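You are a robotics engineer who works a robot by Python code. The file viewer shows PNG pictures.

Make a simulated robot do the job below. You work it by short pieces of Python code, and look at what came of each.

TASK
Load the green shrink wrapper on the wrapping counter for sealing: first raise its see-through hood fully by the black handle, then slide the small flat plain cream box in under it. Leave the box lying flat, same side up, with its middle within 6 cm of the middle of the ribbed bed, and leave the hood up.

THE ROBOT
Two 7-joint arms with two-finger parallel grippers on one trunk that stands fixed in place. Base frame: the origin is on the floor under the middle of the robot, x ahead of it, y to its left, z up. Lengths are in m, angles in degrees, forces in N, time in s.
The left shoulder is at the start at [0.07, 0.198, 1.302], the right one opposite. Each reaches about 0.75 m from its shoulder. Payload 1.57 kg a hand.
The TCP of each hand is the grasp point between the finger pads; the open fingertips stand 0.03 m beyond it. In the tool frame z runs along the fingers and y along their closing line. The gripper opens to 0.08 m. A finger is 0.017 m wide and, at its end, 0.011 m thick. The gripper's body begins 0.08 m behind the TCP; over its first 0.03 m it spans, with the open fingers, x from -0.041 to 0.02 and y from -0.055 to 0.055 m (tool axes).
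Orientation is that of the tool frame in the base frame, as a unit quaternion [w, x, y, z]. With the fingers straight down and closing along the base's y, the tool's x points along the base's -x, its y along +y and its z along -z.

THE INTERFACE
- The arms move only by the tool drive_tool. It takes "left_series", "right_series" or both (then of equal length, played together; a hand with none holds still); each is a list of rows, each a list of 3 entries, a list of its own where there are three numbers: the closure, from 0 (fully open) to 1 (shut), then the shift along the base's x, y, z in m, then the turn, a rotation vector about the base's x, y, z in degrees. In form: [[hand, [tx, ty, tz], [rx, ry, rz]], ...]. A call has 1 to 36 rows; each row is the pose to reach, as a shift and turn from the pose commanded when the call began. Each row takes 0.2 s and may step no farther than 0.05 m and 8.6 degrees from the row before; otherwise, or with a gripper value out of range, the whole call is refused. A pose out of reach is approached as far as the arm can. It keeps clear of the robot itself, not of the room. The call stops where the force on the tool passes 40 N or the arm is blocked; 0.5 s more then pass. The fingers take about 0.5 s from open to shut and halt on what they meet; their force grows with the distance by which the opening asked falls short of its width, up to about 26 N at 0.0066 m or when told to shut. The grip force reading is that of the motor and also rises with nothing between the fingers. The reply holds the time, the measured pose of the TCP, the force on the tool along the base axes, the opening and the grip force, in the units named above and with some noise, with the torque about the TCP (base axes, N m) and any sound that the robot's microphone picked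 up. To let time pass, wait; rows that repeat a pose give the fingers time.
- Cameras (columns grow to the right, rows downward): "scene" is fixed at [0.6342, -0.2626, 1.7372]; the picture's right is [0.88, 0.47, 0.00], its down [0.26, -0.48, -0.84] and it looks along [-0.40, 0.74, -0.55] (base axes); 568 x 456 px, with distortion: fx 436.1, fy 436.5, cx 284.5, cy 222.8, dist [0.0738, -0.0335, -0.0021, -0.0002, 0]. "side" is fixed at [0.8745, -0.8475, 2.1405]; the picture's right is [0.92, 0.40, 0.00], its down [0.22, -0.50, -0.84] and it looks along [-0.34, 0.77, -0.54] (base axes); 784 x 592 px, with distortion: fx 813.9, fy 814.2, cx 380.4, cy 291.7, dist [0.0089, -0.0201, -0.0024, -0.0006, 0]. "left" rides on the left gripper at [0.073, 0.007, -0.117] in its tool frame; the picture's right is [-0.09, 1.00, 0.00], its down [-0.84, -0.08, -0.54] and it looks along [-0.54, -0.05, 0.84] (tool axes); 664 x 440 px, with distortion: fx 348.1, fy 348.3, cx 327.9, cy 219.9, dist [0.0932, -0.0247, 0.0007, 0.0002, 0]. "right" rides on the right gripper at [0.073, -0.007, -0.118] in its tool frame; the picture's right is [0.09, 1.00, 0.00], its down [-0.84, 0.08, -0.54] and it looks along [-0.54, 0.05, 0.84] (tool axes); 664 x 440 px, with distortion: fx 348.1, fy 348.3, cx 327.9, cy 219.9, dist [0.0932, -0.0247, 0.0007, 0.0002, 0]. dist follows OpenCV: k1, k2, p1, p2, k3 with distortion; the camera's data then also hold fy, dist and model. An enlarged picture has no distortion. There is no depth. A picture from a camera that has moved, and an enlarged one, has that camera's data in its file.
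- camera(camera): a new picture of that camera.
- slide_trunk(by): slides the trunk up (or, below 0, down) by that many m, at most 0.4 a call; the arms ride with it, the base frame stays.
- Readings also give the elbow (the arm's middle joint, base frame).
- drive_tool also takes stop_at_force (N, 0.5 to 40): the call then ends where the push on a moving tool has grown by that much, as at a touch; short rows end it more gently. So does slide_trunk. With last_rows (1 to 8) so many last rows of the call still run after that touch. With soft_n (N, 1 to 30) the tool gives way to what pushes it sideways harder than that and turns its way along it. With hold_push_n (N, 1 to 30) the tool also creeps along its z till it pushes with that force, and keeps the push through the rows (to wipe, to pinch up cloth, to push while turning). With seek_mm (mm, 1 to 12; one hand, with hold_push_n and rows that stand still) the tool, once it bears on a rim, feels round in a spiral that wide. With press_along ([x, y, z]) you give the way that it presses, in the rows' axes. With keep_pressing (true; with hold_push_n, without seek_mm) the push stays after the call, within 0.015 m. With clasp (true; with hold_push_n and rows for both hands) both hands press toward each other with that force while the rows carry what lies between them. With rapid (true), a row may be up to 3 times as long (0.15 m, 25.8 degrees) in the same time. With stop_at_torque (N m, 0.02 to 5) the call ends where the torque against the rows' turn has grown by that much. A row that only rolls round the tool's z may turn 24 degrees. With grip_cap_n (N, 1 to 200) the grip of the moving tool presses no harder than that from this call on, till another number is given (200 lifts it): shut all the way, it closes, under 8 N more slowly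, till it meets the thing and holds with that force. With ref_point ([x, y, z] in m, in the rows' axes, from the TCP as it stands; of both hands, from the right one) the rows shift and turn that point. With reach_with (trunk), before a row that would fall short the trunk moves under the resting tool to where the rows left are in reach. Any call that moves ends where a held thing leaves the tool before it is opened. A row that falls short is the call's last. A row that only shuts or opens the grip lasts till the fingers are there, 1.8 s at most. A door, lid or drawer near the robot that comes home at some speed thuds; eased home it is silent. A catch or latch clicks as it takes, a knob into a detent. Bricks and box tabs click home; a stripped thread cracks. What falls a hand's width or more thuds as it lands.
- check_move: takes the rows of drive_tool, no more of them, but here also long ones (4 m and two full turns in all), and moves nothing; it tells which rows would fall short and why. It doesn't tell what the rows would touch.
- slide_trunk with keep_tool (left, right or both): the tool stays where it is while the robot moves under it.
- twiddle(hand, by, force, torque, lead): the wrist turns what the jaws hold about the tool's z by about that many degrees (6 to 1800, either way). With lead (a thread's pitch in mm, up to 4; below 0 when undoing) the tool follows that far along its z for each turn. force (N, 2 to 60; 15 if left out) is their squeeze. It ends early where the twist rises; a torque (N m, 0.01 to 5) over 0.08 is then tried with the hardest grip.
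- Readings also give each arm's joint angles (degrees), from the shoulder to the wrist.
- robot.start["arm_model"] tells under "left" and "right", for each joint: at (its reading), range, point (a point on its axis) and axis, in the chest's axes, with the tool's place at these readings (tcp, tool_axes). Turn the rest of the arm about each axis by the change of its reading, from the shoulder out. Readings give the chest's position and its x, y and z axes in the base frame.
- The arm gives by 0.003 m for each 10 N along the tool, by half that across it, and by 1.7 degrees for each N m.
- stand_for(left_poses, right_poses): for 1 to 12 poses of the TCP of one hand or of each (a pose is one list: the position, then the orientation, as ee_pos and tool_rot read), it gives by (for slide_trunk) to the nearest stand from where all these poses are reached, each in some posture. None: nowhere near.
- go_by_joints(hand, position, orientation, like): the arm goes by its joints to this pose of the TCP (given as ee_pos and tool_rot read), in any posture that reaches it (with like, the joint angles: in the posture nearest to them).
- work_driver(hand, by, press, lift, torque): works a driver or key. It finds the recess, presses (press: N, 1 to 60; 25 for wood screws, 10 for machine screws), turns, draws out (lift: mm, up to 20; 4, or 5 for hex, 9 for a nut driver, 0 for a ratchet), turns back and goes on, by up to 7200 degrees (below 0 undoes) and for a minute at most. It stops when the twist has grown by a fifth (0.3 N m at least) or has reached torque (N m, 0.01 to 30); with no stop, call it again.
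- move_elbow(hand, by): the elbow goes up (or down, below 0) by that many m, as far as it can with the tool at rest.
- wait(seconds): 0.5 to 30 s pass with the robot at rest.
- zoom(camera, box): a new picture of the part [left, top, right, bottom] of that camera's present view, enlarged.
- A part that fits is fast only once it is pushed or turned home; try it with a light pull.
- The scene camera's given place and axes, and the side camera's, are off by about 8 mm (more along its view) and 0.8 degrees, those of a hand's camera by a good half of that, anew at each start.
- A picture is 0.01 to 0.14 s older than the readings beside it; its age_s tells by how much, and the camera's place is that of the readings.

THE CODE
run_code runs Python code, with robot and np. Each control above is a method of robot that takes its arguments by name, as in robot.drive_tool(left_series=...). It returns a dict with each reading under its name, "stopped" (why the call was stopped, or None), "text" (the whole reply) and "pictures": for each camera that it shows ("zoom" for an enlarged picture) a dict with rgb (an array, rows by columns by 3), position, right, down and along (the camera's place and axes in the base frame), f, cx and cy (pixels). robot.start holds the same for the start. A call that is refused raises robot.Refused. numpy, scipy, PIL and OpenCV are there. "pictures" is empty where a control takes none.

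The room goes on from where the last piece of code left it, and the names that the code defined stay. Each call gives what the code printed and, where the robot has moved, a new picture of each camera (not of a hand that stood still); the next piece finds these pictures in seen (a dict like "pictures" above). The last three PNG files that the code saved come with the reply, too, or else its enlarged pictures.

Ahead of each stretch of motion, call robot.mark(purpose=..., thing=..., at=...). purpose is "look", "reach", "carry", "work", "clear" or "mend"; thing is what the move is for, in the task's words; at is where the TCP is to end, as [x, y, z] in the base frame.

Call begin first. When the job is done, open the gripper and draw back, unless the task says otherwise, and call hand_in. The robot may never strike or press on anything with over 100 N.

Request:
begin()

```text
The code runs in /workdir/runs/start0.
time_s: 0.0
left_ee_pos: [0.271, 0.3452, 1.4153]
left_tool_rot: [0.0, -0.001, 1.0, 0.0]
left_contact_force: [-0.1, -0.8, -0.6]
left_ft_torque: [-0.01, -0.02, 0.01]
left_gripper_width: 0.0801
left_grip_force: 0.1
left_joint angles: [25.9, 137.6, 14.3, 101.7, 147.9, -115.2, 20.3]
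left_elbow: [0.013, 0.3611, 1.4855]
right_ee_pos: [0.3298, 0.0257, 1.4605]
right_tool_rot: [-0.001, 0.0, 1.0, 0.0]
right_contact_force: [0.7, -0.1, -0.1]
right_ft_torque: [-0.03, 0.01, -0.02]
right_gripper_width: 0.08
right_grip_force: 0.1
right_joint angles: [154.6, 3.5, -95.5, 62.6, 151.5, -115.1, 70.8]
right_elbow: [0.1827, -0.1863, 1.5262]
trunk travel left (down, up): [-0.875, 0.065]
chest position: [0.0009, 0.0012, 1.3011]
chest axes: [[1.0, 0.0, -0.0013], [0.0, 1.0, -0.0012], [0.0013, 0.0012, 1.0]]
at 0 s; pictures: scene, right, left, side
```

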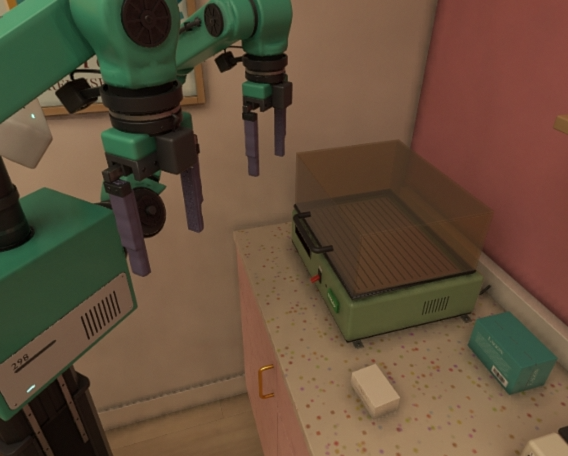

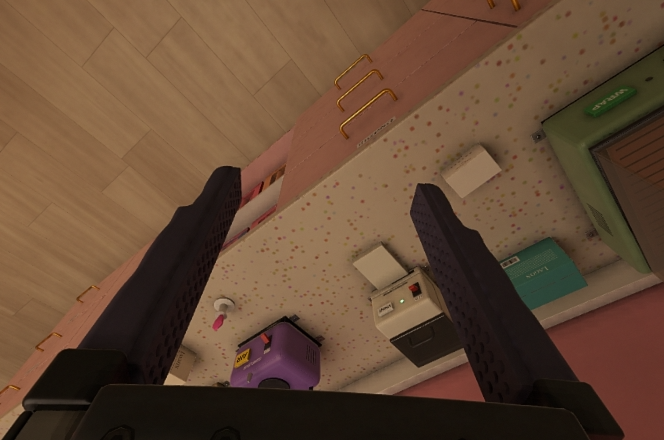

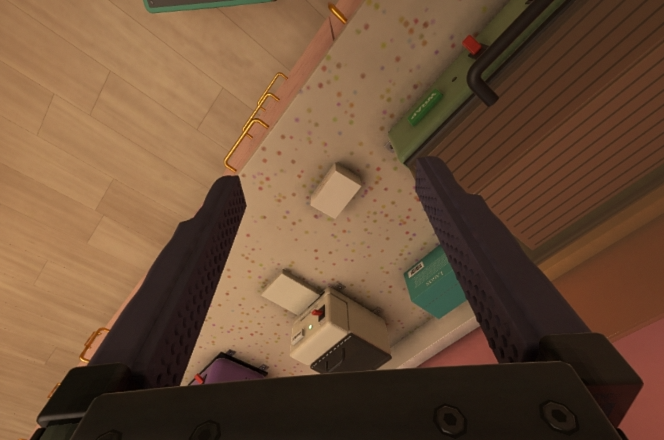

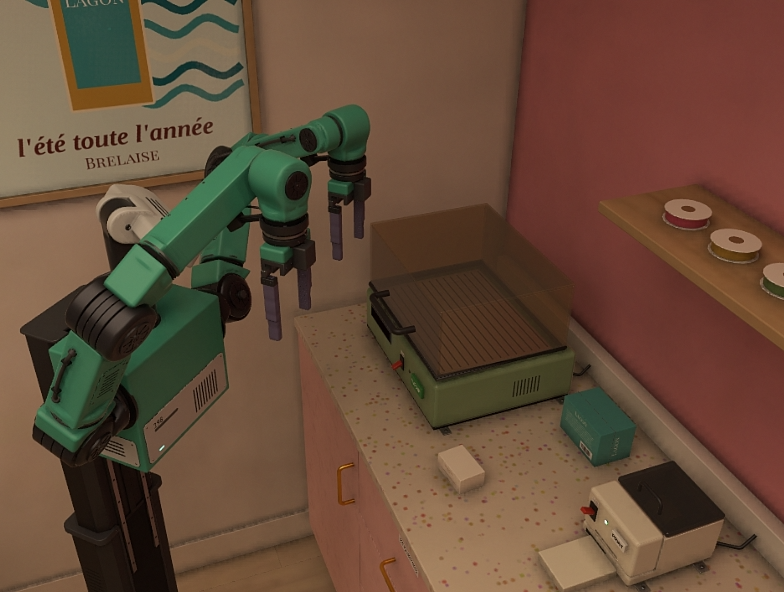

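```python
import numpy as np, cv2
from PIL import Image
print(robot.start.keys())
for k,v in robot.start['pictures'].items():
    print(k,{a:(b if a!='rgb' else b.shape) for a,b in v.items()})
print(robot.start['arm_model'])
z1=robot.zoom(camera='side',box=[340,180,620,460])
z2=robot.zoom(camera='scene',box=[270,120,510,360])
Image.fromarray(z1['pictures']['zoom']['rgb']).save('z1.png')
Image.fromarray(z2['pictures']['zoom']['rgb']).save('z2.png')
print({a:(b if a!='rgb' else b.shape) for a,b in z1['pictures']['zoom'].items()})
print({a:(b if a!='rgb' else b.shape) for a,b in z2['pictures']['zoom'].items()})
```

```text
dict_keys(['stopped', 'text', 'time_s', 'left_ee_pos', 'left_tool_rot', 'left_contact_force', 'left_ft_torque', 'left_gripper_width', 'left_grip_force', 'left_joint angles', 'left_elbow', 'right_ee_pos', 'right_tool_rot', 'right_contact_force', 'right_ft_torque', 'right_gripper_width', 'right_grip_force', 'right_joint angles', 'right_elbow', 'trunk travel left (down, up)', 'chest position', 'chest axes', 'pictures', 'arm_model'])
scene {'position': array([ 0.6342, -0.2626,  1.7372]), 'right': array([0.8802, 0.4746, 0.    ]), 'down': array([ 0.26  , -0.4823, -0.8365]), 'along': array([-0.397 ,  0.7363, -0.5479]), 'f': 436.1, 'cx': 284.5, 'cy': 222.8, 'fy': 436.5, 'dist': array([ 0.0738, -0.0335, -0.0021, -0.0002,  0.    ]), 'model': 'radial', 'age_s': 0.095, 'rgb': (456, 568, 3)}
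right {'position': array([0.2576, 0.0196, 1.5774]), 'right': array([-0.092 ,  0.9958, -0.0012]), 'down': array([0.8366, 0.0779, 0.5423]), 'along': array([ 0.5401,  0.0489, -0.8402]), 'f': 348.1, 'cx': 327.9, 'cy': 219.9, 'fy': 348.3, 'dist': array([ 0.0932, -0.0247,  0.0007,  0.0002,  0.    ]), 'model': 'radial', 'age_s': 0.029, 'rgb': (440, 664, 3)}
left {'position': array([0.198 , 0.3526, 1.5337]), 'right': array([9.090e-02, 9.958e-01, 2.000e-04]), 'down': array([ 0.8367, -0.0764,  0.5424]), 'along': array([ 0.5402, -0.0492, -0.8402]), 'f': 348.1, 'cx': 327.9, 'cy': 219.9, 'fy': 348.3, 'dist': array([ 0.0932, -0.0247,  0.0007,  0.0002,  0.    ]), 'model': 'radial', 'age_s': 0.017, 'rgb': (440, 664, 3)}
side {'position': array([ 0.8745, -0.8475,  2.1405]), 'right': array([0.9171, 0.3987, 0.    ]), 'down': array([ 0.2161, -0.497 , -0.8404]), 'along': array([-0.335 ,  0.7707, -0.542 ]), 'f': 813.9, 'cx': 380.4, 'cy': 291.7, 'fy': 814.2, 'dist': array([ 0.0089, -0.0201, -0.0024, -0.0006,  0.    ]), 'model': 'radial', 'age_s': 0.091, 'rgb': (592, 784, 3)}
{'left': {'at': [25.86, 137.62, 14.31, 101.67, 147.88, -115.2, 20.34], 'range': [[-66.0, 170.0], [-23.0, 147.0], [-147.0, 147.0], [2.0, 144.0], [-164.0, 164.0], [-115.0, 115.0], [-172.0, 172.0]], 'point': [[0.0682, 0.132, 0.0006], [0.0682, 0.1968, 0.0006], [0.044, 0.2473, 0.0505], [0.0097, 0.3599, 0.1827], [0.0827, 0.3484, 0.243], [0.267, 0.3411, 0.326], [0.2672, 0.3412, 0.271]], 'axis': [[0.0, -1.0, -0.0012], [0.8993, -0.0005, 0.4373], [0.323, -0.6733, -0.6651], [0.5079, 0.7163, -0.4785], [-0.8474, 0.3156, -0.427], [-0.3478, -0.9376, -0.0028], [-0.0023, -0.0021, 1.0]], 'slides': [False, False, False, False, False, False, False], 'tcp': [0.2675, 0.3415, 0.116], 'tool_axes': [[-1.0, 0.0001, -0.0023], [0.0001, 1.0, 0.0021],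 [0.0023, 0.0021, -1.0]]}, 'right': {'at': [154.64, 3.47, -95.55, 62.65, 151.47, -115.14, 70.85], 'range': [[-66.0, 170.0], [-23.0, 147.0], [-147.0, 147.0], [2.0, 144.0], [-164.0, 164.0], [-115.0, 115.0], [-172.0, 172.0]], 'point': [[0.0682, -0.1351, 0.0002], [0.0682, -0.1999, 0.0002], [0.1002, -0.2045, 0.0678], [0.1779, -0.1877, 0.226], [0.214, -0.124, 0.2871], [0.3257, 0.0228, 0.3701], [0.3259, 0.0229, 0.3151]], 'axis': [[0.0, -1.0, -0.0012], [0.9042, 0.0005, -0.4271], [0.4264, -0.0616, 0.9025], [-0.8975, 0.096, 0.4305], [0.2964, 0.8541, 0.4274], [0.9445, -0.3284, 0.0014], [0.0022, 0.0021, -1.0]], 'slides': [False, False, False, False, False, False, False], 'tcp': [0.3262, 0.0233, 0.1601], 'tool_axes': [[-1.0, 0.0004, -0.0022], [0.0004, 1.0, 0.0021], [0.0022, 0.0021, -1.0]]}}
{'position': array([ 0.8745, -0.8475,  2.1405]), 'right': array([0.9171, 0.3987, 0.    ]), 'down': array([ 0.2161, -0.497 , -0.8404]), 'along': array([-0.335 ,  0.7707, -0.542 ]), 'f': 1717.8, 'cx': 181.5, 'cy': 235.3, 'age_s': 0.091, 'rgb': (591, 784, 3)}
{'position': array([ 0.6342, -0.2626,  1.7372]), 'right': array([0.8802, 0.4746, 0.    ]), 'down': array([ 0.26  , -0.4823, -0.8365]), 'along': array([-0.397 ,  0.7363, -0.5479]), 'f': 828.3, 'cx': 87.0, 'cy': 193.9, 'age_s': 0.095, 'rgb': (453, 568, 3)}
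at 0 s; pictures: z1.png, z2.png
```

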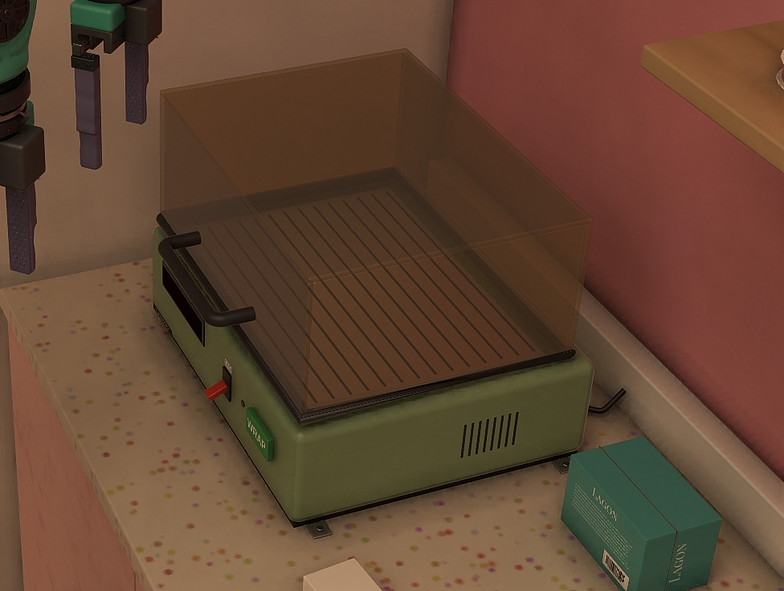

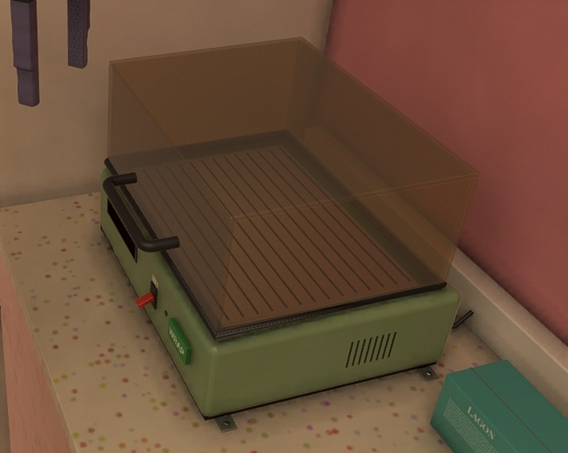

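```python
S0=robot.start['pictures']
def ray(c,u,v):
    f=c['f']; fy=c.get('fy',f)
    if 'dist' in c and c['dist'] is not None:
        K=np.array([[f,0,c['cx']],[0,fy,c['cy']],[0,0,1.]])
        p=cv2.undistortPoints(np.array([[[u,v]]],float),K,np.array(c['dist'],float))[0,0]
    else: p=np.array([(u-c['cx'])/f,(v-c['cy'])/fy])
    d=p[0]*np.array(c['right'])+p[1]*np.array(c['down'])+np.array(c['along'])
    return np.array(c['position'],float),d/np.linalg.norm(d)
def proj(c,P):
    P=np.array(P,float)-np.array(c['position']); x=P@c['right']; y=P@c['down']; z=P@c['along']
    x/=z;y/=z
    if 'dist' in c and c['dist'] is not None:
        k1,k2,p1,p2,k3=c['dist']; r2=x*x+y*y; s=1+k1*r2+k2*r2*r2+k3*r2**3
        x,y=x*s+2*p1*x*y+p2*(r2+2*x*x), y*s+p1*(r2+2*y*y)+2*p2*x*y
    return np.array([c['f']*x+c['cx'],c.get('fy',c['f'])*y+c['cy']])
def tri(*obs):
    A=np.zeros((3,3));b=np.zeros(3);R=[]
    for c,u,v in obs:
        o,d=ray(c,u,v);M=np.eye(3)-np.outer(d,d);A+=M;b+=M@o;R.append((o,d))
    P=np.linalg.solve(A,b)
    return P,[float(np.linalg.norm(np.cross(P-o,d))) for o,d in R]
def onz(c,u,v,z):
    o,d=ray(c,u,v);return o+d*(z-o[2])/d[2]
Z={}
def zm(name,cam,box):
    r=robot.zoom(camera=cam,box=box)['pictures']['zoom'];Z[name]=r
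    im=r['rgb'].astype(float)
    im=np.clip(255*(im/255)**0.75*1.1,0,255).astype(np.uint8)
    Image.fromarray(im).save(name+'.png');return r
zm('a','side',[355,265,455,405]); zm('b','scene',[280,190,370,325]); zm('c','left',[380,0,580,170])
for k in 'abc': print(k,{a:(b if a!='rgb' else b.shape) for a,b in Z[k].items()})
```

```text
a {'position': array([ 0.8745, -0.8475,  2.1405]), 'right': array([0.9171, 0.3987, 0.    ]), 'down': array([ 0.2161, -0.497 , -0.8404]), 'along': array([-0.335 ,  0.7707, -0.542 ]), 'f': 3435.5, 'cx': 287.8, 'cy': 112.6, 'age_s': 0.091, 'rgb': (591, 784, 3)}
b {'position': array([ 0.6342, -0.2626,  1.7372]), 'right': array([0.8802, 0.4746, 0.    ]), 'down': array([ 0.26  , -0.4823, -0.8365]), 'along': array([-0.397 ,  0.7363, -0.5479]), 'f': 1467.6, 'cx': 148.0, 'cy': 110.1, 'age_s': 0.095, 'rgb': (453, 568, 3)}
c {'position': array([0.198 , 0.3526, 1.5337]), 'right': array([9.090e-02, 9.958e-01, 2.000e-04]), 'down': array([ 0.8367, -0.0764,  0.5424]), 'along': array([ 0.5402, -0.0492, -0.8402]), 'f': 929.4, 'cx': -58.8, 'cy': 568.6, 'age_s': 0.017, 'rgb': (441, 664, 3)}
at 0 s; pictures: a.png, b.png, c.png
```

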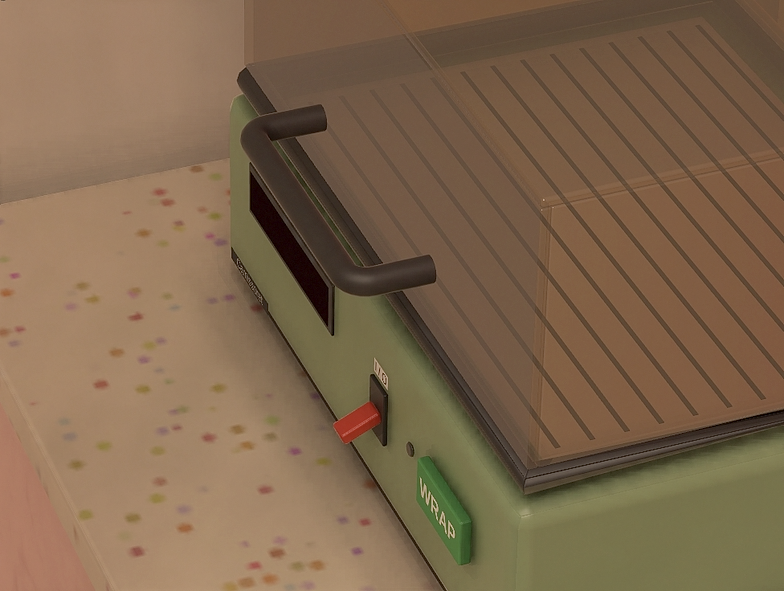

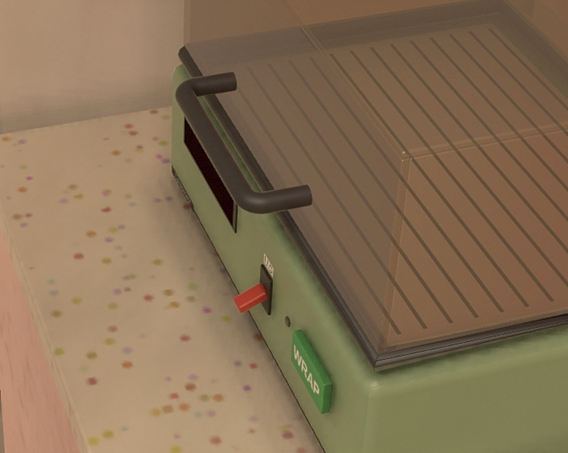

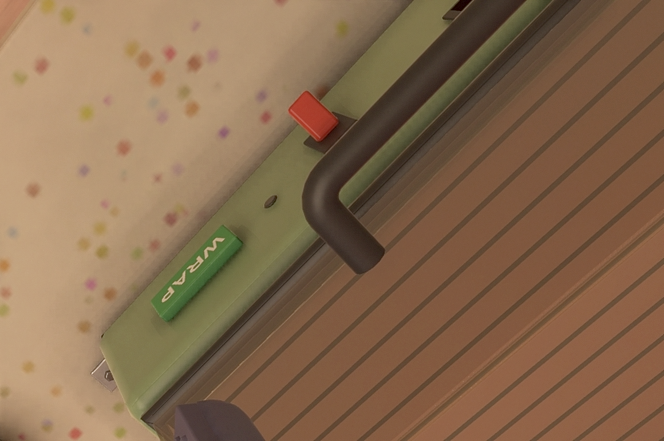

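```python
a,b,c=Z['a'],Z['b'],Z['c']
np.set_printoptions(precision=4,suppress=True)
pts={'post':[(434,269),(310,195),(372,262)],'corner':[(350,282),(254,203),(318,192)],'red':[(340,433),(238,305),(300,101)],'hole':[(410,449),(288,321),(270,202)],'wrap':[(438,510),(309,371),(193,271)]}
for k,p in pts.items():
    print(k,tri((a,*p[0]),(b,*p[1]),(c,*p[2])),tri((a,*p[0]),(c,*p[2]))[0],tri((b,*p[1]),(c,*p[2]))[0])
zm('d','side',[410,410,520,510]); zm('e','scene',[330,335,430,430]); zm('f','left',[295,140,385,230])
```

```text
post (array([0.3378, 0.5502, 1.0869]), [0.015429826988483008, 0.014300999901448223, 0.0070591798184280975]) [0.3431 0.5575 1.0688] [0.3302 0.5401 1.1044]
corner (array([0.3038, 0.5201, 1.0883]), [0.013863732554520995, 0.012702668590282781, 0.007439270950216129]) [0.3072 0.5255 1.0717] [0.298  0.5122 1.1042]
red (array([0.2835, 0.5512, 0.9591]), [0.01619397392972324, 0.013802150620578428, 0.0076913020394695965]) [0.2871 0.5574 0.9405] [0.2774 0.5411 0.9792]
hole (array([0.3323, 0.5354, 0.9745]), [0.01548196946627903, 0.013925703901203517, 0.007724860317525005]) [0.3369 0.5403 0.9571] [0.3252 0.5261 0.9937]
wrap (array([0.3669, 0.4932, 0.9741]), [0.013882734135477024, 0.012906524121919161, 0.006893532494306862]) [0.3718 0.4959 0.9594] [0.3598 0.4863 0.9912]
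at 0 s; pictures: d.png, e.png, f.png
```

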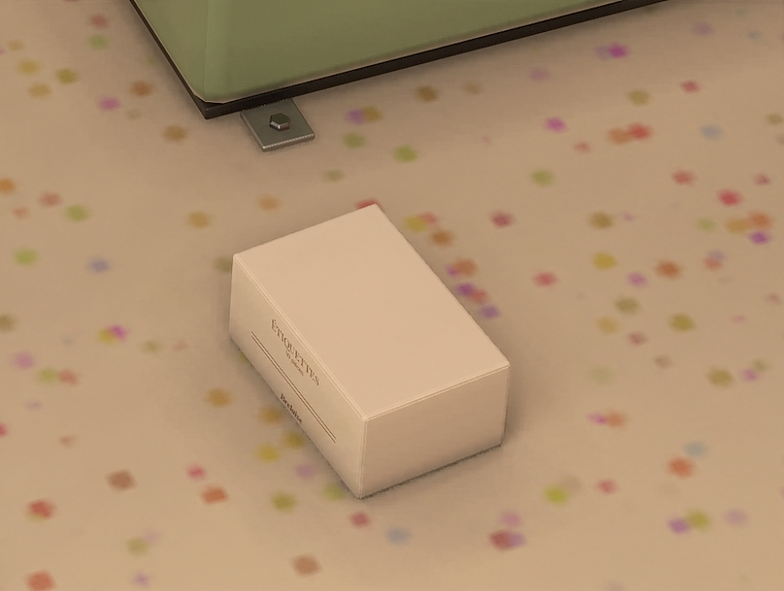

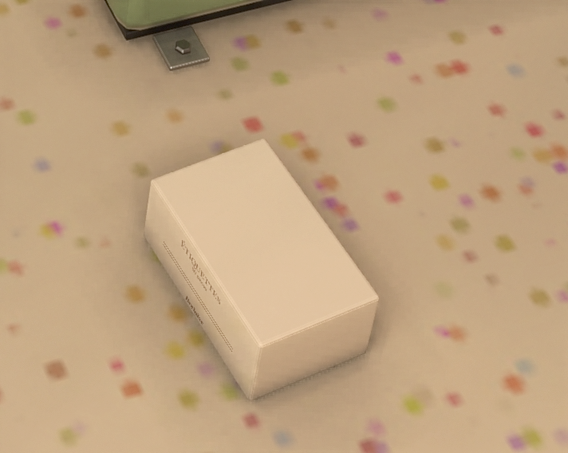

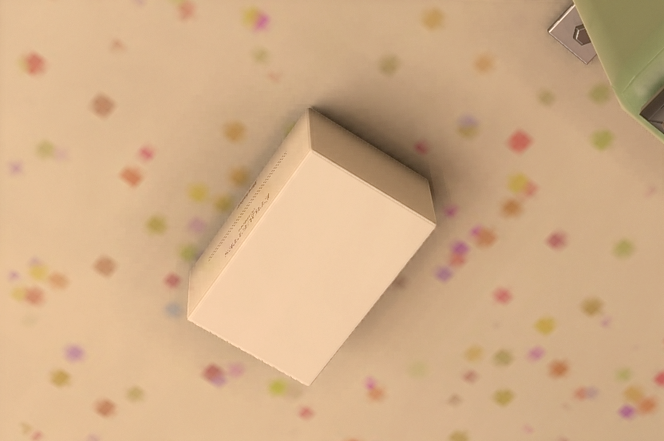

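```python
zm('g','right',[425,120,555,210]); zm('h','right',[510,40,664,290]); zm('i','left',[380,0,664,330])
```

```text
at 0 s; pictures: g.png, h.png, i.png
```

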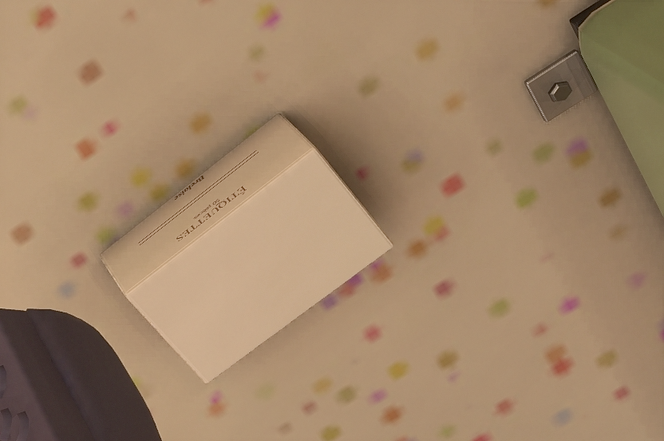

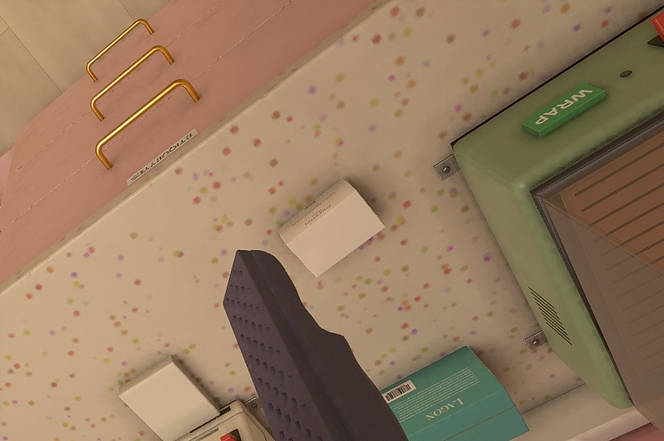

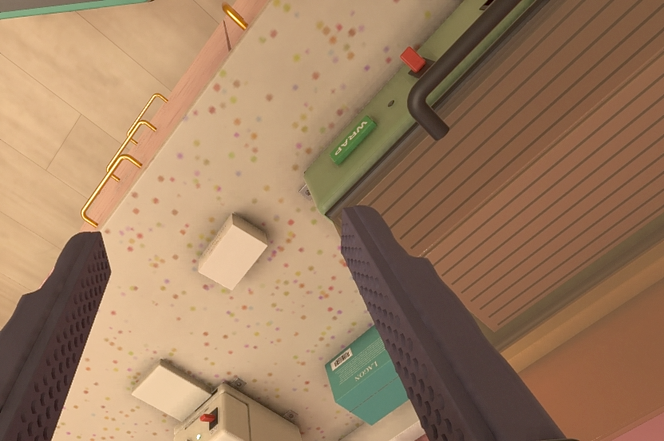

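```python
zm('j','side',[245,190,385,350]); zm('k','scene',[110,120,310,290]); zm('l','side',[420,190,620,430])
```

```text
at 0 s; pictures: j.png, k.png, l.png
```

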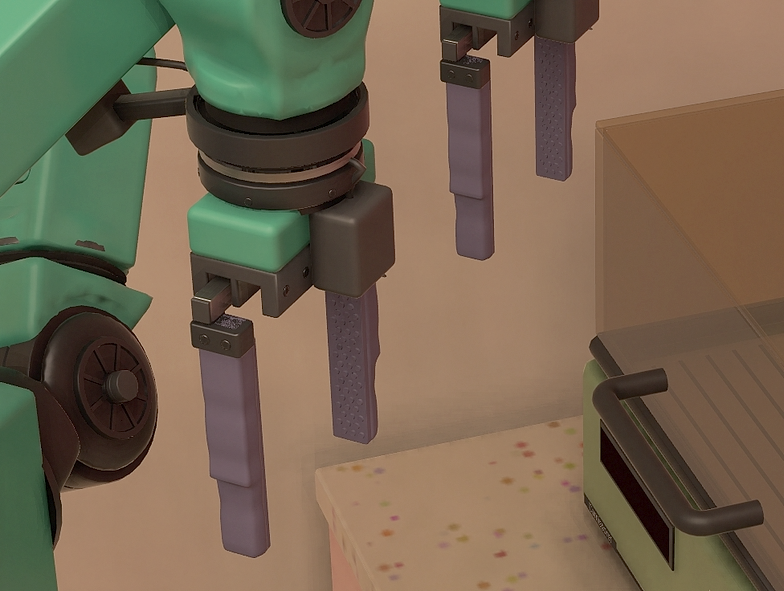

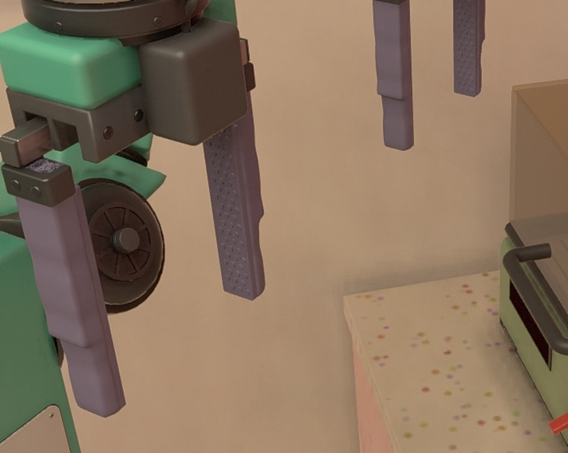

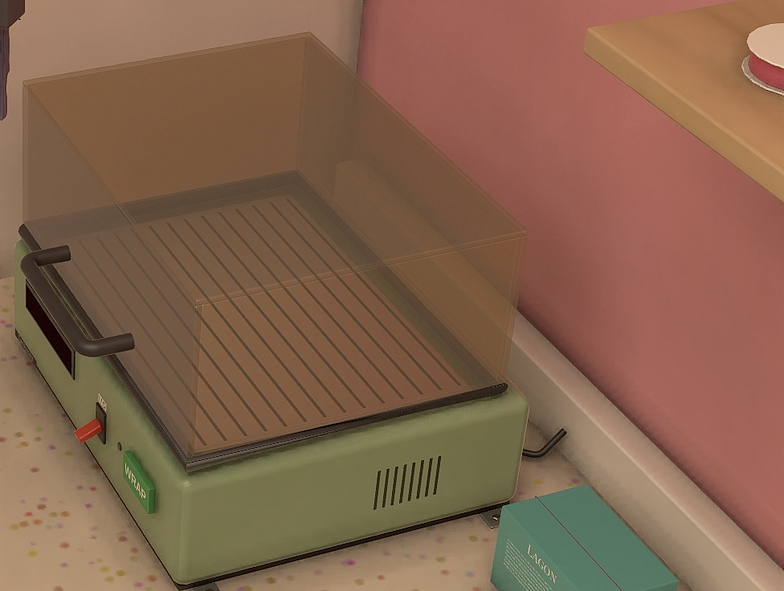

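```python
from scipy.optimize import least_squares
from scipy.spatial.transform import Rotation as Rot
Z['z1']=z1['pictures']['zoom'];Z['z2']=z2['pictures']['zoom']
camof={'a':'side','d':'side','j':'side','l':'side','z1':'side','b':'scene','e':'scene','k':'scene','z2':'scene','c':'left','f':'left','i':'left','g':'right','h':'right'}
OBS={
'post':dict(a=(434,269),b=(310,195),c=(372,262)),
'corner':dict(a=(350,282),b=(254,203),c=(318,192)),
'red':dict(a=(340,433),b=(238,305),c=(300,101)),
'hole':dict(a=(410,449),b=(288,321),c=(270,202),h=(626,74)),
'wrap':dict(a=(438,510),b=(309,371),c=(193,271),h=(564,107)),
'T1':dict(d=(234,255),e=(151,181),f=(313,150),g=(315,148)),
'T2':dict(d=(376,205),e=(264,139),f=(437,224),g=(393,245)),
'T3':dict(d=(510,364),e=(378,298),f=(309,385),g=(206,382)),
'T4':dict(d=(365,418),e=(260,346),f=(187,318),g=(126,295)),
'B1':dict(d=(230,336),e=(145,238),f=(310,107),g=(281,113)),
'B4':dict(d=(360,498),e=(254,399),g=(102,254)),
'bolt':dict(d=(280,121),e=(183,46),g=(562,91)),
's1':dict(d=(117,332),e=(55,228),f=(262,21),g=(272,18)),
's2':dict(d=(121,480),e=(55,370),f=(102,105),g=(91,72)),
's3':dict(d=(40,510),f=(34,64),g=(44,17)),
's4':dict(d=(544,279),e=(393,197),f=(503,296),g=(373,333)),
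's5':dict(d=(501,219),e=(356,140),f=(556,240),g=(444,288)),
'fr-':dict(j=(247,551),k=(100,409)),'fr+':dict(j=(355,437),k=(244,293)),
'fl-':dict(j=(476,255),k=(399,146)),'fl+':dict(j=(554,176),k=(468,93)),
'postfar':dict(a=(325,117),b=(234,81)),
'cornerfar':dict(a=(252,135),b=(184,92)),
'HFR':dict(z1=(310,280),z2=(232,217)),
'HFL':dict(z1=(161,91),z2=(110,62)),
'HBL':dict(z1=(406,48),z2=(303,37)),
'HBR':dict(z1=(592,219),z2=(479,173)),
'bFR':dict(z1=(301,422),z2=(217,338),h=(532,193)),
'bBR':dict(z1=(576,353),z2=(446,285)),
'bFL':dict(z1=(158,216),z2=(106,161)),
'cnt':dict(j=(316,469),k=(344,297)),
}
known={'fr-':[0.3298,0.0257-0.0455,1.4305],'fr+':[0.3298,0.0257+0.0455,1.4305],'fl-':[0.271,0.3452-0.0455,1.3853],'fl+':[0.271,0.3452+0.0455,1.3853]}
cams=['side','scene','left','right']
def corr(c,x):
    c=dict(c);R=Rot.from_rotvec(x[3:]).as_matrix()
    c['position']=np.array(c['position'])+x[:3]
    for k in('right','down','along'):c[k]=R@np.array(c[k])
    return c
names=list(OBS)
def BA():
    P0=np.array([known.get(n,tri(*[(Z[k],*uv) for k,uv in OBS[n].items()])[0]) for n in names])
    def res(x):
        cx=x[:24].reshape(4,6);P=x[24:].reshape(-1,3);r=[]
        for i,cn in enumerate(cams):
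            s=1 if i<2 else 0.55
            r+=list(cx[i,:3]/(0.006*s));r+=list(cx[i,3:]/(np.radians(0.55)*s))
        for n,p in zip(names,P):
            for k,uv in OBS[n].items():
                cc=corr(Z[k],cx[cams.index(camof[k])])
                sig=max(1.2,0.5*Z[k]['f']/S0[camof[k]]['f'])
                r+=list((proj(cc,p)-uv)/sig)
            if n in known:r+=list((p-known[n])/0.0015)
        idx=lambda n:P[names.index(n)]
        for grp in (['T1','T2','T3','T4'],['s1','s2','s3','s4','s5','B1','B4','cnt'],['HFR','HFL','HBL','HBR'],['post','corner','postfar','cornerfar'],['bFR','bBR','bFL']):
            zz=np.array([idx(n)[2] for n in grp]);r+=list((zz-zz.mean())/0.001)
        return np.array(r)
    s=least_squares(res,np.r_[np.zeros(24),P0.ravel()],x_scale=0.01)
    return s
s=BA();CX=s.x[:24].reshape(4,6);PP=dict(zip(names,s.x[24:].reshape(-1,3)))
print(s.cost,len(s.fun))
for cn,x in zip(cams,CX):print(cn,x[:3],np.degrees(x[3:]))
for n in names:print(n,PP[n])
```

```text
15.915666825613439 241
side [-0.0008 -0.0038  0.0017] [ 0.314  -0.0803  0.7847]
scene [-0.005   0.0016 -0.0055] [-0.4396 -0.3345 -0.1911]
left [ 0.0008 -0.0006  0.0003] [ 0.0754 -0.0919 -0.3784]
right [-0.0034  0.0004  0.0013] [0.0864 0.2563 0.3889]
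post [0.334  0.5421 1.0913]
corner [0.3001 0.5132 1.0914]
red [0.2803 0.5444 0.9623]
hole [0.329  0.5278 0.9787]
wrap [0.3631 0.4862 0.9789]
T1 [0.4733 0.341  0.9428]
T2 [0.5101 0.3863 0.9425]
T3 [0.5786 0.3305 0.9427]
T4 [0.5419 0.2852 0.943 ]
B1 [0.4735 0.341  0.9036]
B4 [0.5425 0.2865 0.9038]
bolt [0.4518 0.4489 0.9088]
s1 [0.4358 0.3256 0.9038]
s2 [0.464  0.2596 0.9042]
s3 [0.4442 0.2355 0.9041]
s4 [0.5672 0.4149 0.9038]
s5 [0.5429 0.4377 0.9039]
fr- [ 0.3303 -0.0198  1.4307]
fr+ [0.3301 0.0716 1.4305]
fl- [0.271  0.2996 1.3853]
fl+ [0.271  0.3905 1.3849]
postfar [0.2207 0.6545 1.0913]
cornerfar [0.1916 0.6205 1.0913]
HFR [0.4254 0.4512 1.2166]
HFL [0.1321 0.7425 1.2167]
HBL [0.355  0.9672 1.2167]
HBR [0.6479 0.6732 1.2167]
bFR [0.4256 0.4468 1.0441]
bBR [0.6512 0.68   1.0439]
bFL [0.1267 0.7448 1.044 ]
cnt [-0.078   0.7055  0.9039]
at 0 s; pictures: none, as the robot has not moved
```

```python
zm('m','side',[520,450,760,592]); zm('n','left',[245,255,405,380]); zm('o','right',[335,225,475,375])
```

```text
at 0 s; pictures: m.png, n.png, o.png
```

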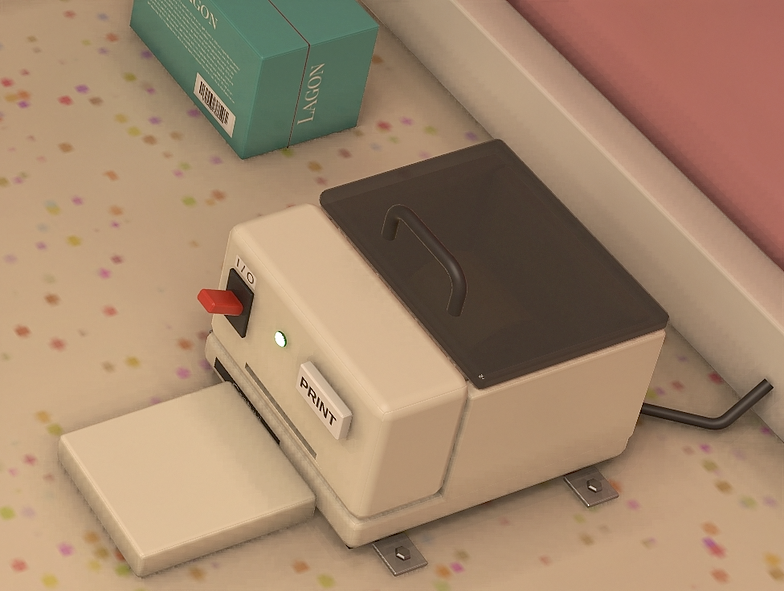

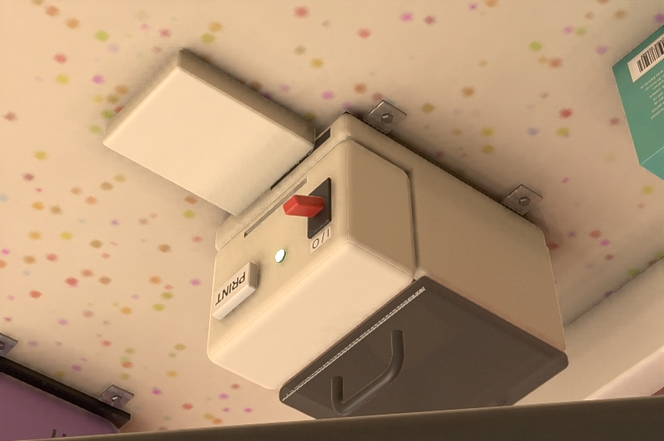

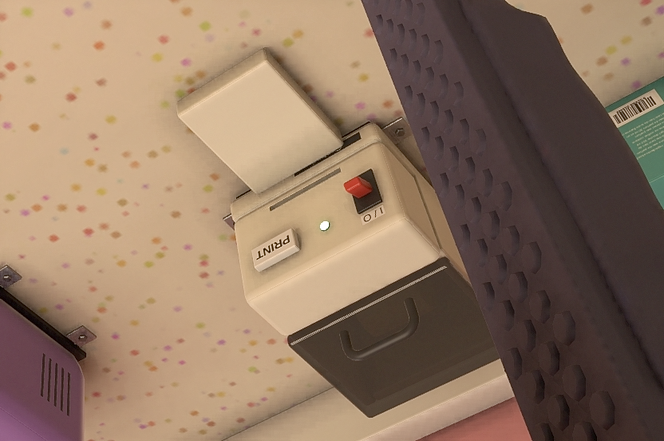

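```python
AM=robot.start['arm_model']['left']
def fk(q,chest=np.array([0.0009,0.0012,1.3011]),AM=AM):
    R=np.eye(3);t=np.zeros(3);pts=[]
    for i in range(7):
        p=np.array(AM['point'][i]);ax=np.array(AM['axis'][i]);ax=ax/np.linalg.norm(ax)
        pts.append(R@p+t)
        Ri=Rot.from_rotvec(ax*np.radians(q[i]-AM['at'][i])).as_matrix()
        t=t+R@(p-Ri@p);R=R@Ri
    return R@np.array(AM['tcp'])+t+chest,R@np.array(AM['tool_axes']).T,np.array(pts)+chest
lo=np.array(AM['range'])[:,0];hi=np.array(AM['range'])[:,1]
def ik(P,R,q0,cz=1.3011,w=1e-4):
    ch=np.array([0.0009,0.0012,cz])
    def r(q):
        p,Rr,_=fk(q,ch);return np.r_[(p-P)*10,Rot.from_matrix(Rr@R.T).as_rotvec()*2,w*(q-q0)]
    s=least_squares(r,np.clip(q0,lo+.1,hi-.1),bounds=(lo,hi))
    p,Rr,pts=fk(s.x,ch)
    return s.x,np.linalg.norm(p-P),np.degrees(Rot.from_matrix(Rr@R.T).magnitude()),pts
up=np.array([0,0,1.])
e=(PP['HFR']-PP['HFL'])+(PP['HBR']-PP['HBL']);e[2]=0;e/=np.linalg.norm(e);d=np.cross(up,e)
print('e',e,'d',d)
W=lambda p:np.array([p@e,p@d,p[2]])
for n in ['post','postfar','corner','cornerfar','HFR','HFL','HBL','HBR','bFR','bBR','bFL','cnt','red','T1','T2','T3','T4']:print(n,W(PP[n]))
def CC(k):return corr(Z[k],CX[cams.index(camof[k])])
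camof.update(m='side',n='left',o='right')
# bar edges
for k,uvs in dict(a=[(272,178),(305,228)],c=[(385,123),(455,50)],b=[(200,125),(222,162)]).items():
    for uv in uvs:print(k,W(onz(CC(k),*uv,1.0913)))
# ribbed bed corners
for uv in [(190,455),(481,390),(287,195)]:print('bed',W(onz(CC('l'),*uv,1.04)))
def quat(R):
    x=Rot.from_matrix(R).as_quat();return [float(x[3]),*map(float,x[:3])]
def Rq(q):return Rot.from_quat([q[1],q[2],q[3],q[0]]).as_matrix()
def Rh(p):
    p=np.radians(p);z=np.cos(p)*d-np.sin(p)*up;x=-e;return np.c_[x,np.cross(z,x),z]
print(fk(robot.start['left_joint angles'])[:2])
```

```text
e [ 0.7076 -0.7066  0.    ] d [ 0.7066  0.7076 -0.    ]
post [-0.1467  0.6196  1.0913]
postfar [-0.3063  0.6191  1.0913]
corner [-0.1503  0.5752  1.0914]
cornerfar [-0.3028  0.5744  1.0913]
HFR [-0.0178  0.6199  1.2166]
HFL [-0.4312  0.6188  1.2167]
HBL [-0.4322  0.9352  1.2167]
HBR [-0.0172  0.9341  1.2167]
bFR [-0.0145  0.6168  1.0441]
bBR [-0.0197  0.9413  1.0439]
bFL [-0.4366  0.6166  1.044 ]
cnt [-0.5537  0.4442  0.9039]
red [-0.1863  0.5833  0.9623]
T1 [0.094  0.5757 0.9428]
T2 [0.088  0.6338 0.9425]
T3 [0.1759 0.6427 0.9427]
T4 [0.182  0.5847 0.943 ]
a [-0.2578  0.5698  1.0913]
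a [-0.206   0.5694  1.0913]
c [-0.1865  0.5749  1.0913]
c [-0.2219  0.5744  1.0913]
b [-0.255   0.5717  1.0913]
b [-0.2039  0.5719  1.0913]
bed [-0.035   0.6287  1.04  ]
bed [-0.0287  0.9196  1.04  ]
bed [-0.4053  0.9084  1.04  ]
(array([0.2683, 0.3426, 1.417 ]), array([[-1.    ,  0.0012,  0.0024],
       [ 0.0012,  1.    ,  0.0017],
       [-0.0024,  0.0017, -1.    ]]))
at 0 s; pictures: none, as the robot has not moved
```

```python
B=lambda a,b,c:a*e+b*d+c*up
hd,hz=0.938,1.045
bar0=np.array([0.572,1.0913])
def barpos(th,ee=-0.2265):
    t=np.radians(th);v=bar0-[hd,hz]
    return B(ee,hd+v[0]*np.cos(t)+v[1]*np.sin(t),hz-v[0]*np.sin(t)+v[1]*np.cos(t))
q00=np.array(robot.start['left_joint angles'])
for cz in (1.30,1.36):
  for p0,p1 in((0,0),(20,20),(0,30)):
    print('cz',cz,'pitch',p0,p1)
    q=np.array([20,60,0,110,90,0,0.])
    for th in (0,20,40,60,70,75,80,85,90):
        p=p0+(p1-p0)*th/80
        q,ep,er,pts=ik(barpos(th),Rh(p),q,cz)
        print(th,barpos(th),q.round(0),round(ep,4),round(er,1),W(pts[3]))
```

```text
cz 1.3 pitch 0 0
0 [0.2439 0.5648 1.0913] [ -66.   15.   47.  113. -105.  -22.   68.] 0.0 0.0 [-0.2973  0.101   1.187 ]
20 [0.2707 0.5916 1.2137] [-66.  20.  57. 126. -45. -19.  14.] 0.0 0.0 [-0.3098  0.1245  1.1949]
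40 [0.3254 0.6465 1.3157] [-66.  43.  73. 121.  -1. -31. -16.] 0.0 0.0 [-0.3292  0.219   1.2261]
60 [0.4015 0.7227 1.3851] [-66.  70.  80.  92.  17. -30. -28.] 0.0 0.0 [-0.3009  0.3243  1.2722]
70 [0.4448 0.766  1.4048] [-66.  86.  80.  69.  24. -23. -33.] 0.0 0.0 [-0.2617  0.3735  1.2998]
75 [0.4672 0.7884 1.4105] [-66.  96.  77.  53.  32. -17. -38.] 0.0 0.0 [-0.2293  0.3982  1.3165]
80 [0.4898 0.8111 1.4135] [-62. 117.  57.  23.  87.  -9. -76.] 0.001 0.1 [-0.1533  0.4272  1.3509]
85 [0.5125 0.8339 1.4136] [-62. 121.  28.  21.  90.  -0. -51.] 0.0302 1.7 [-0.1437  0.4307  1.3446]
90 [0.5352 0.8566 1.411 ] [-66. 121.  31.  18.  90.  -0. -51.] 0.0607 1.7 [-0.1375  0.433   1.3385]
cz 1.3 pitch 20 20
0 [0.2439 0.5648 1.0913] [-52.   4.  47. 135.   3. -29. -53.] 0.0 0.0 [-0.2477  0.0844  1.1341]
20 [0.2707 0.5916 1.2137] [-57.  24.  68. 140.  24. -49. -49.] 0.0 0.0 [-0.3052  0.1514  1.1744]
40 [0.3254 0.6465 1.3157] [-55.  51.  82. 123.  40. -61. -51.] 0.0 0.0 [-0.3175  0.2633  1.2208]
60 [0.4015 0.7227 1.3851] [-54.  80.  85.  87.  48. -58. -60.] 0.0 0.0 [-0.2763  0.3584  1.2895]
70 [0.4448 0.766  1.4048] [-55.  98.  84.  58.  56. -50. -69.] 0.0 0.0 [-0.2256  0.3985  1.3344]
75 [0.4672 0.7884 1.4105] [-50. 119.  60.  23.  88. -39. -86.] 0.001 0.2 [-0.1529  0.4184  1.3824]
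80 [0.4898 0.8111 1.4135] [-52. 120.  54.  23.  90. -32. -82.] 0.0227 4.0 [-0.1483  0.4217  1.3761]
85 [0.5125 0.8339 1.4136] [-55. 120.  50.  23.  90. -26. -76.] 0.0465 7.1 [-0.1444  0.4249  1.3687]
90 [0.5352 0.8566 1.411 ] [-58. 121.  45.  23.  90. -21. -70.] 0.0718 9.6 [-0.1411  0.4276  1.3615]
cz 1.3 pitch 0 30
0 [0.2439 0.5648 1.0913] [ -66.   15.   47.  113. -105.  -22.   68.] 0.0 0.0 [-0.2973  0.101   1.187 ]
20 [0.2707 0.5916 1.2137] [-66.  21.  59. 134. -12. -27. -17.] 0.0 0.0 [-0.311   0.1268  1.1961]
40 [0.3254 0.6465 1.3157] [-66.  48.  84. 124.  34. -50. -42.] 0.0 0.0 [-0.3291  0.2407  1.2389]
60 [0.4015 0.7227 1.3851] [-61.  82.  93.  85.  51. -60. -61.] 0.0 0.0 [-0.2742  0.3611  1.2981]
70 [0.4448 0.766  1.4048] [-58. 106.  92.  46.  59. -57. -77.] 0.0 0.0 [-0.198   0.4102  1.353 ]
75 [0.4672 0.7884 1.4105] [-47. 121.  55.  23.  90. -46. -85.] 0.0135 3.0 [-0.15    0.4164  1.3896]
80 [0.4898 0.8111 1.4135] [-50. 121.  53.  23.  90. -41. -82.] 0.0366 7.6 [-0.1458  0.4197  1.3839]
85 [0.5125 0.8339 1.4136] [-53. 122.  51.  23.  90. -36. -78.] 0.0609 11.6 [-0.1423  0.4226  1.3776]
90 [0.5352 0.8566 1.411 ] [-55. 122.  49.  23.  90. -32. -75.] 0.0861 15.2 [-0.1393  0.4253  1.3713]
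cz 1.36 pitch 0 0
0 [0.2439 0.5648 1.0913] [ -66.   25.   35.  101. -103.  -37.   72.] 0.0 0.0 [-0.3113  0.1388  1.2503]
20 [0.2707 0.5916 1.2137] [-66.  22.  52. 116. -76. -19.  45.] 0.0 0.0 [-0.3104  0.1285  1.2538]
40 [0.3254 0.6465 1.3157] [-66.  40.  63. 115. -25. -25.   5.] 0.0 0.0 [-0.3277  0.2084  1.2783]
60 [0.4015 0.7227 1.3851] [-66.  66.  70.  90.  -4. -23.  -6.] 0.0 0.0 [-0.3067  0.3119  1.3212]
70 [0.4448 0.766  1.4048] [-65.  82.  67.  67.  -2. -15.  -2.] 0.0 0.0 [-0.2712  0.3636  1.3468]
75 [0.4672 0.7884 1.4105] [-66.  93.  63.  46. -20.  -4.  23.] 0.0 0.0 [-0.2395  0.3917  1.3641]
80 [0.4898 0.8111 1.4135] [-55. 127. -17.  33. 142.  14. -64.] 0.0 0.0 [-0.1396  0.4277  1.4222]
85 [0.5125 0.8339 1.4136] [-66. 121.  20.  22. 118.   5. -69.] 0.0244 0.2 [-0.1418  0.4329  1.3933]
90 [0.5352 0.8566 1.411 ] [-66. 122.  18.  22. 121.   5. -69.] 0.056 0.6 [-0.1396  0.4333  1.3938]
cz 1.36 pitch 20 20
0 [0.2439 0.5648 1.0913] [-46.  -1.  42. 125.  -2. -20. -57.] 0.0 0.0 [-0.2182  0.0829  1.1715]
20 [0.2707 0.5916 1.2137] [-51.  17.  56. 136.  14. -41. -52.] 0.0 0.0 [-0.2802  0.1358  1.2038]
40 [0.3254 0.6465 1.3157] [-48.  44.  69. 124.  31. -55. -52.] 0.0 0.0 [-0.3074  0.2445  1.2455]
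60 [0.4015 0.7227 1.3851] [-45.  73.  70.  92.  42. -52. -55.] 0.0 0.0 [-0.2854  0.3427  1.319 ]
70 [0.4448 0.766  1.4048] [-48.  90.  67.  67.  52. -42. -59.] 0.0 0.0 [-0.2497  0.3837  1.3689]
75 [0.4672 0.7884 1.4105] [-54. 102.  66.  48.  66. -36. -67.] 0.0 0.0 [-0.2117  0.4064  1.3969]
80 [0.4898 0.8111 1.4135] [-62. 117.  62.  23.  90. -29. -83.] 0.0117 1.9 [-0.1505  0.4273  1.4138]
85 [0.5125 0.8339 1.4136] [-64. 118.  56.  23.  90. -23. -76.] 0.0364 5.1 [-0.146   0.4297  1.4072]
90 [0.5352 0.8566 1.411 ] [-66. 119.  48.  23.  91. -17. -68.] 0.0628 7.6 [-0.1424  0.4316  1.401 ]
cz 1.36 pitch 0 30
0 [0.2439 0.5648 1.0913] [ -66.   25.   35.  101. -103.  -37.   72.] 0.0 0.0 [-0.3113  0.1388  1.2503]
20 [0.2707 0.5916 1.2137] [-66.  21.  51. 123. -42. -20.  10.] 0.0 0.0 [-0.309   0.1255  1.2528]
40 [0.3254 0.6465 1.3157] [-66.  44.  72. 123.  21. -41. -33.] 0.0 0.0 [-0.329   0.2217  1.2867]
60 [0.4015 0.7227 1.3851] [-62.  75.  83.  91.  47. -52. -53.] 0.0 0.0 [-0.2901  0.3409  1.339 ]
70 [0.4448 0.766  1.4048] [-61.  95.  83.  61.  59. -50. -67.] 0.0 0.0 [-0.2338  0.3947  1.3818]
75 [0.4672 0.7884 1.4105] [-56. 118.  63.  23.  89. -43. -86.] 0.0018 0.4 [-0.1527  0.4232  1.4275]
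80 [0.4898 0.8111 1.4135] [-58. 119.  59.  23.  90. -38. -82.] 0.0254 5.0 [-0.1478  0.4257  1.4229]
85 [0.5125 0.8339 1.4136] [-61. 119.  57.  23.  90. -34. -79.] 0.0505 9.2 [-0.1438  0.428   1.4173]
90 [0.5352 0.8566 1.411 ] [-63. 120.  54.  23.  90. -30. -75.] 0.0766 12.8 [-0.1404  0.43    1.4115]
at 0 s; pictures: none, as the robot has not moved
```

```python
from scipy.spatial.transform import Slerp
cmd={'P':np.array(robot.start['left_ee_pos']),'R':Rq(robot.start['left_tool_rot'])}
def rows_of(path):
    return [[float(c),[float(x) for x in (P-cmd['P'])],[float(x) for x in np.degrees(Rot.from_matrix(R@cmd['R'].T).as_rotvec())]] for c,P,R in path]
def slerp(R0,R1,t):
    return (Rot.from_rotvec(Rot.from_matrix(R1@R0.T).as_rotvec()*t).as_matrix())@R0
def ease(n):
    t=np.arange(1,n+1)/n;return 0.5*t+0.5*(3*t*t-2*t**3)
def bez(ps,t):
    ps=[np.array(p,float) for p in ps]
    while len(ps)>1:ps=[a*(1-t)+b*t for a,b in zip(ps,ps[1:])]
    return ps[0]
for p in (0,10,20,30):
    R1=Rh(p);pre=barpos(0)-0.075*R1[:,2]
    path=[(0.4*t,bez([cmd['P'],pre],t),slerp(cmd['R'],R1,t)) for t in ease(18)]
    path+=[(0.4,barpos(0),R1)]+[(1,barpos(th),Rh(p)) for th in range(5,86,5)]
    r=robot.check_move(left_series=rows_of(path));print(p,r['text'],'\n')
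print(r.keys())
```

```text
0 left hand would fall short: row 7, 8, 9, 10, 11, 12, 13, 14, 15, 16, 17, 18, 19, 20, 21, 22, 23, 24, 25, 26, 27, 28, 29, 36 (row 7: joint 2, 4 at its end (1 is at the shoulder); short by 0.024 m and 6.0 degrees; no clear posture reaches the last pose from here; with reach_with the robot looks for a place from which the rows are in reach) 

10 left hand would fall short: row 7, 8, 9, 10, 11, 12, 13, 14, 15, 16, 17, 18, 19, 20, 21, 22, 23, 24, 25, 26, 27, 35, 36 (row 7: joint 2, 4 at its end (1 is at the shoulder); short by 0.013 m and 3.0 degrees; no clear posture reaches the last pose from here; with reach_with the robot looks for a place from which the rows are in reach) 

20 left hand would fall short: row 8, 9, 10, 11, 12, 13, 14, 15, 16, 17, 18, 19, 20, 21, 22, 23, 24, 25, 26, 34, 35, 36 (row 8: joint 2, 4 at its end (1 is at the shoulder); short by 0.025 m and 6.0 degrees; no clear posture reaches the last pose from here; with reach_with the robot looks for a place from which the rows are in reach) 

30 left hand would fall short: row 8, 9, 10, 11, 12, 13, 14, 15, 16, 17, 18, 19, 20, 21, 22, 23, 24, 34, 35, 36 (row 8: joint 2, 4 at its end (1 is at the shoulder); short by 0.009 m and 2.0 degrees; no clear posture reaches the last pose from here; with reach_with the robot looks for a place from which the rows are in reach) 

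dict_keys(['stopped', 'text', 'left hand would fall short', 'pictures'])
at 0 s; pictures: scene, side
```

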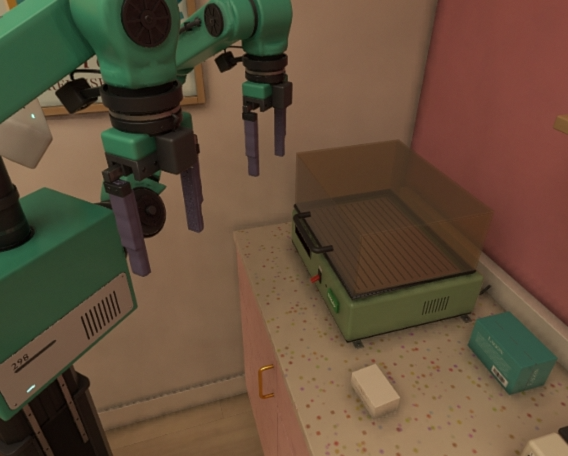

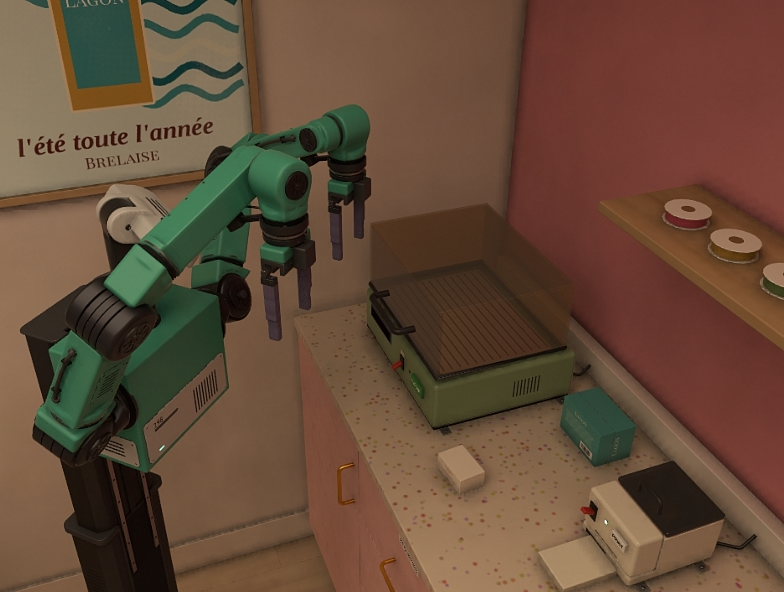

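```python
def ikfix(P,R,q0,j,val,cz=1.3011):
    ch=np.array([0.0009,0.0012,cz])
    def r(q):
        p,Rr,_=fk(q,ch);return np.r_[(p-P)*10,Rot.from_matrix(Rr@R.T).as_rotvec()*2,0.002*(q[j]-val)]
    s=least_squares(r,np.clip(q0,lo+.1,hi-.1),bounds=(lo,hi))
    p,Rr,pts=fk(s.x,ch)
    return s.x,np.linalg.norm(p-P),pts
for p in (10,25,40):
    R1=Rh(p);pre=barpos(0)-0.07*R1[:,2]
    print('pitch',p)
    q=np.array([-50,10,45,130,0,-25,-50.])
    for v in (-60,-45,-30,-15,0,15):
        q,ep,pts=ikfix(pre,R1,q,0,v);print(v,q.round(0),round(ep,4),pts[3],pts[5])
```

```text
pitch 10
-60 [-59. -17.  45. 135. -34.  -1. -25.] 0.0 [-0.1307  0.144   1.159 ] [0.049  0.3697 1.1399]
-45 [-47. -23.  61. 129. -82.  17.  21.] 0.0001 [-0.0965  0.123   1.1281] [0.0491 0.3698 1.14  ]
-30 [-47. -23.  62. 129. -83.  18.  22.] 0.0005 [-0.0957  0.1231  1.1273] [0.0492 0.3702 1.1401]
-15 [-46. -23.  62. 129. -83.  18.  22.] 0.0009 [-0.0948  0.1232  1.1264] [0.0493 0.3707 1.1402]
0 [-46. -23.  62. 129. -84.  18.  23.] 0.0013 [-0.0938  0.1232  1.1255] [0.0495 0.3711 1.1404]
15 [-46. -23.  63. 129. -84.  19.  23.] 0.0018 [-0.0928  0.1233  1.1245] [0.0496 0.3716 1.1405]
pitch 25
-60 [-66.  -5.  46. 144.  -3. -24. -44.] 0.0177 [-0.1519  0.1981  1.1818] [0.069  0.3889 1.1823]
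-45 [-66.  -5.  46. 144.  -3. -24. -44.] 0.0177 [-0.1519  0.1981  1.1818] [0.069  0.3889 1.1823]
-30 [-66.  -5.  46. 144.  -3. -24. -44.] 0.0177 [-0.1519  0.1981  1.1818] [0.069  0.3889 1.1823]
-15 [-66.  -5.  46. 144.  -3. -24. -44.] 0.0177 [-0.1519  0.1981  1.1818] [0.069  0.3889 1.1823]
0 [-66.  -5.  46. 144.  -3. -24. -44.] 0.0177 [-0.1519  0.1981  1.1818] [0.069  0.3889 1.1823]
15 [-66.  -5.  46. 144.  -3. -24. -44.] 0.0177 [-0.1519  0.1981  1.1818] [0.069  0.3889 1.1823]
pitch 40
-60 [  31.   -1.   73.  144.   -2. -110. -129.] 0.0052 [0.2057 0.2212 1.0919] [0.0942 0.4208 1.2736]
-45 [  33.   -1.   74.  144.   -4. -110. -131.] 0.0044 [0.2116 0.2201 1.0958] [0.0939 0.4197 1.2733]
-30 [  34.   -1.   74.  144.   -5. -110. -133.] 0.0036 [0.2175 0.219  1.0999] [0.0937 0.4186 1.273 ]
-15 [  36.   -2.   74.  144.   -6. -110. -134.] 0.0029 [0.2233 0.218  1.1042] [0.0934 0.4174 1.2727]
0 [  38.   -2.   75.  144.   -7. -110. -136.] 0.0021 [0.2289 0.217  1.1086] [0.0931 0.4163 1.2723]
15 [  40.   -2.   75.  144.   -9. -110. -138.] 0.0014 [0.2345 0.216  1.1133] [0.0929 0.4151 1.272 ]
at 0 s; pictures: none, as the robot has not moved
```

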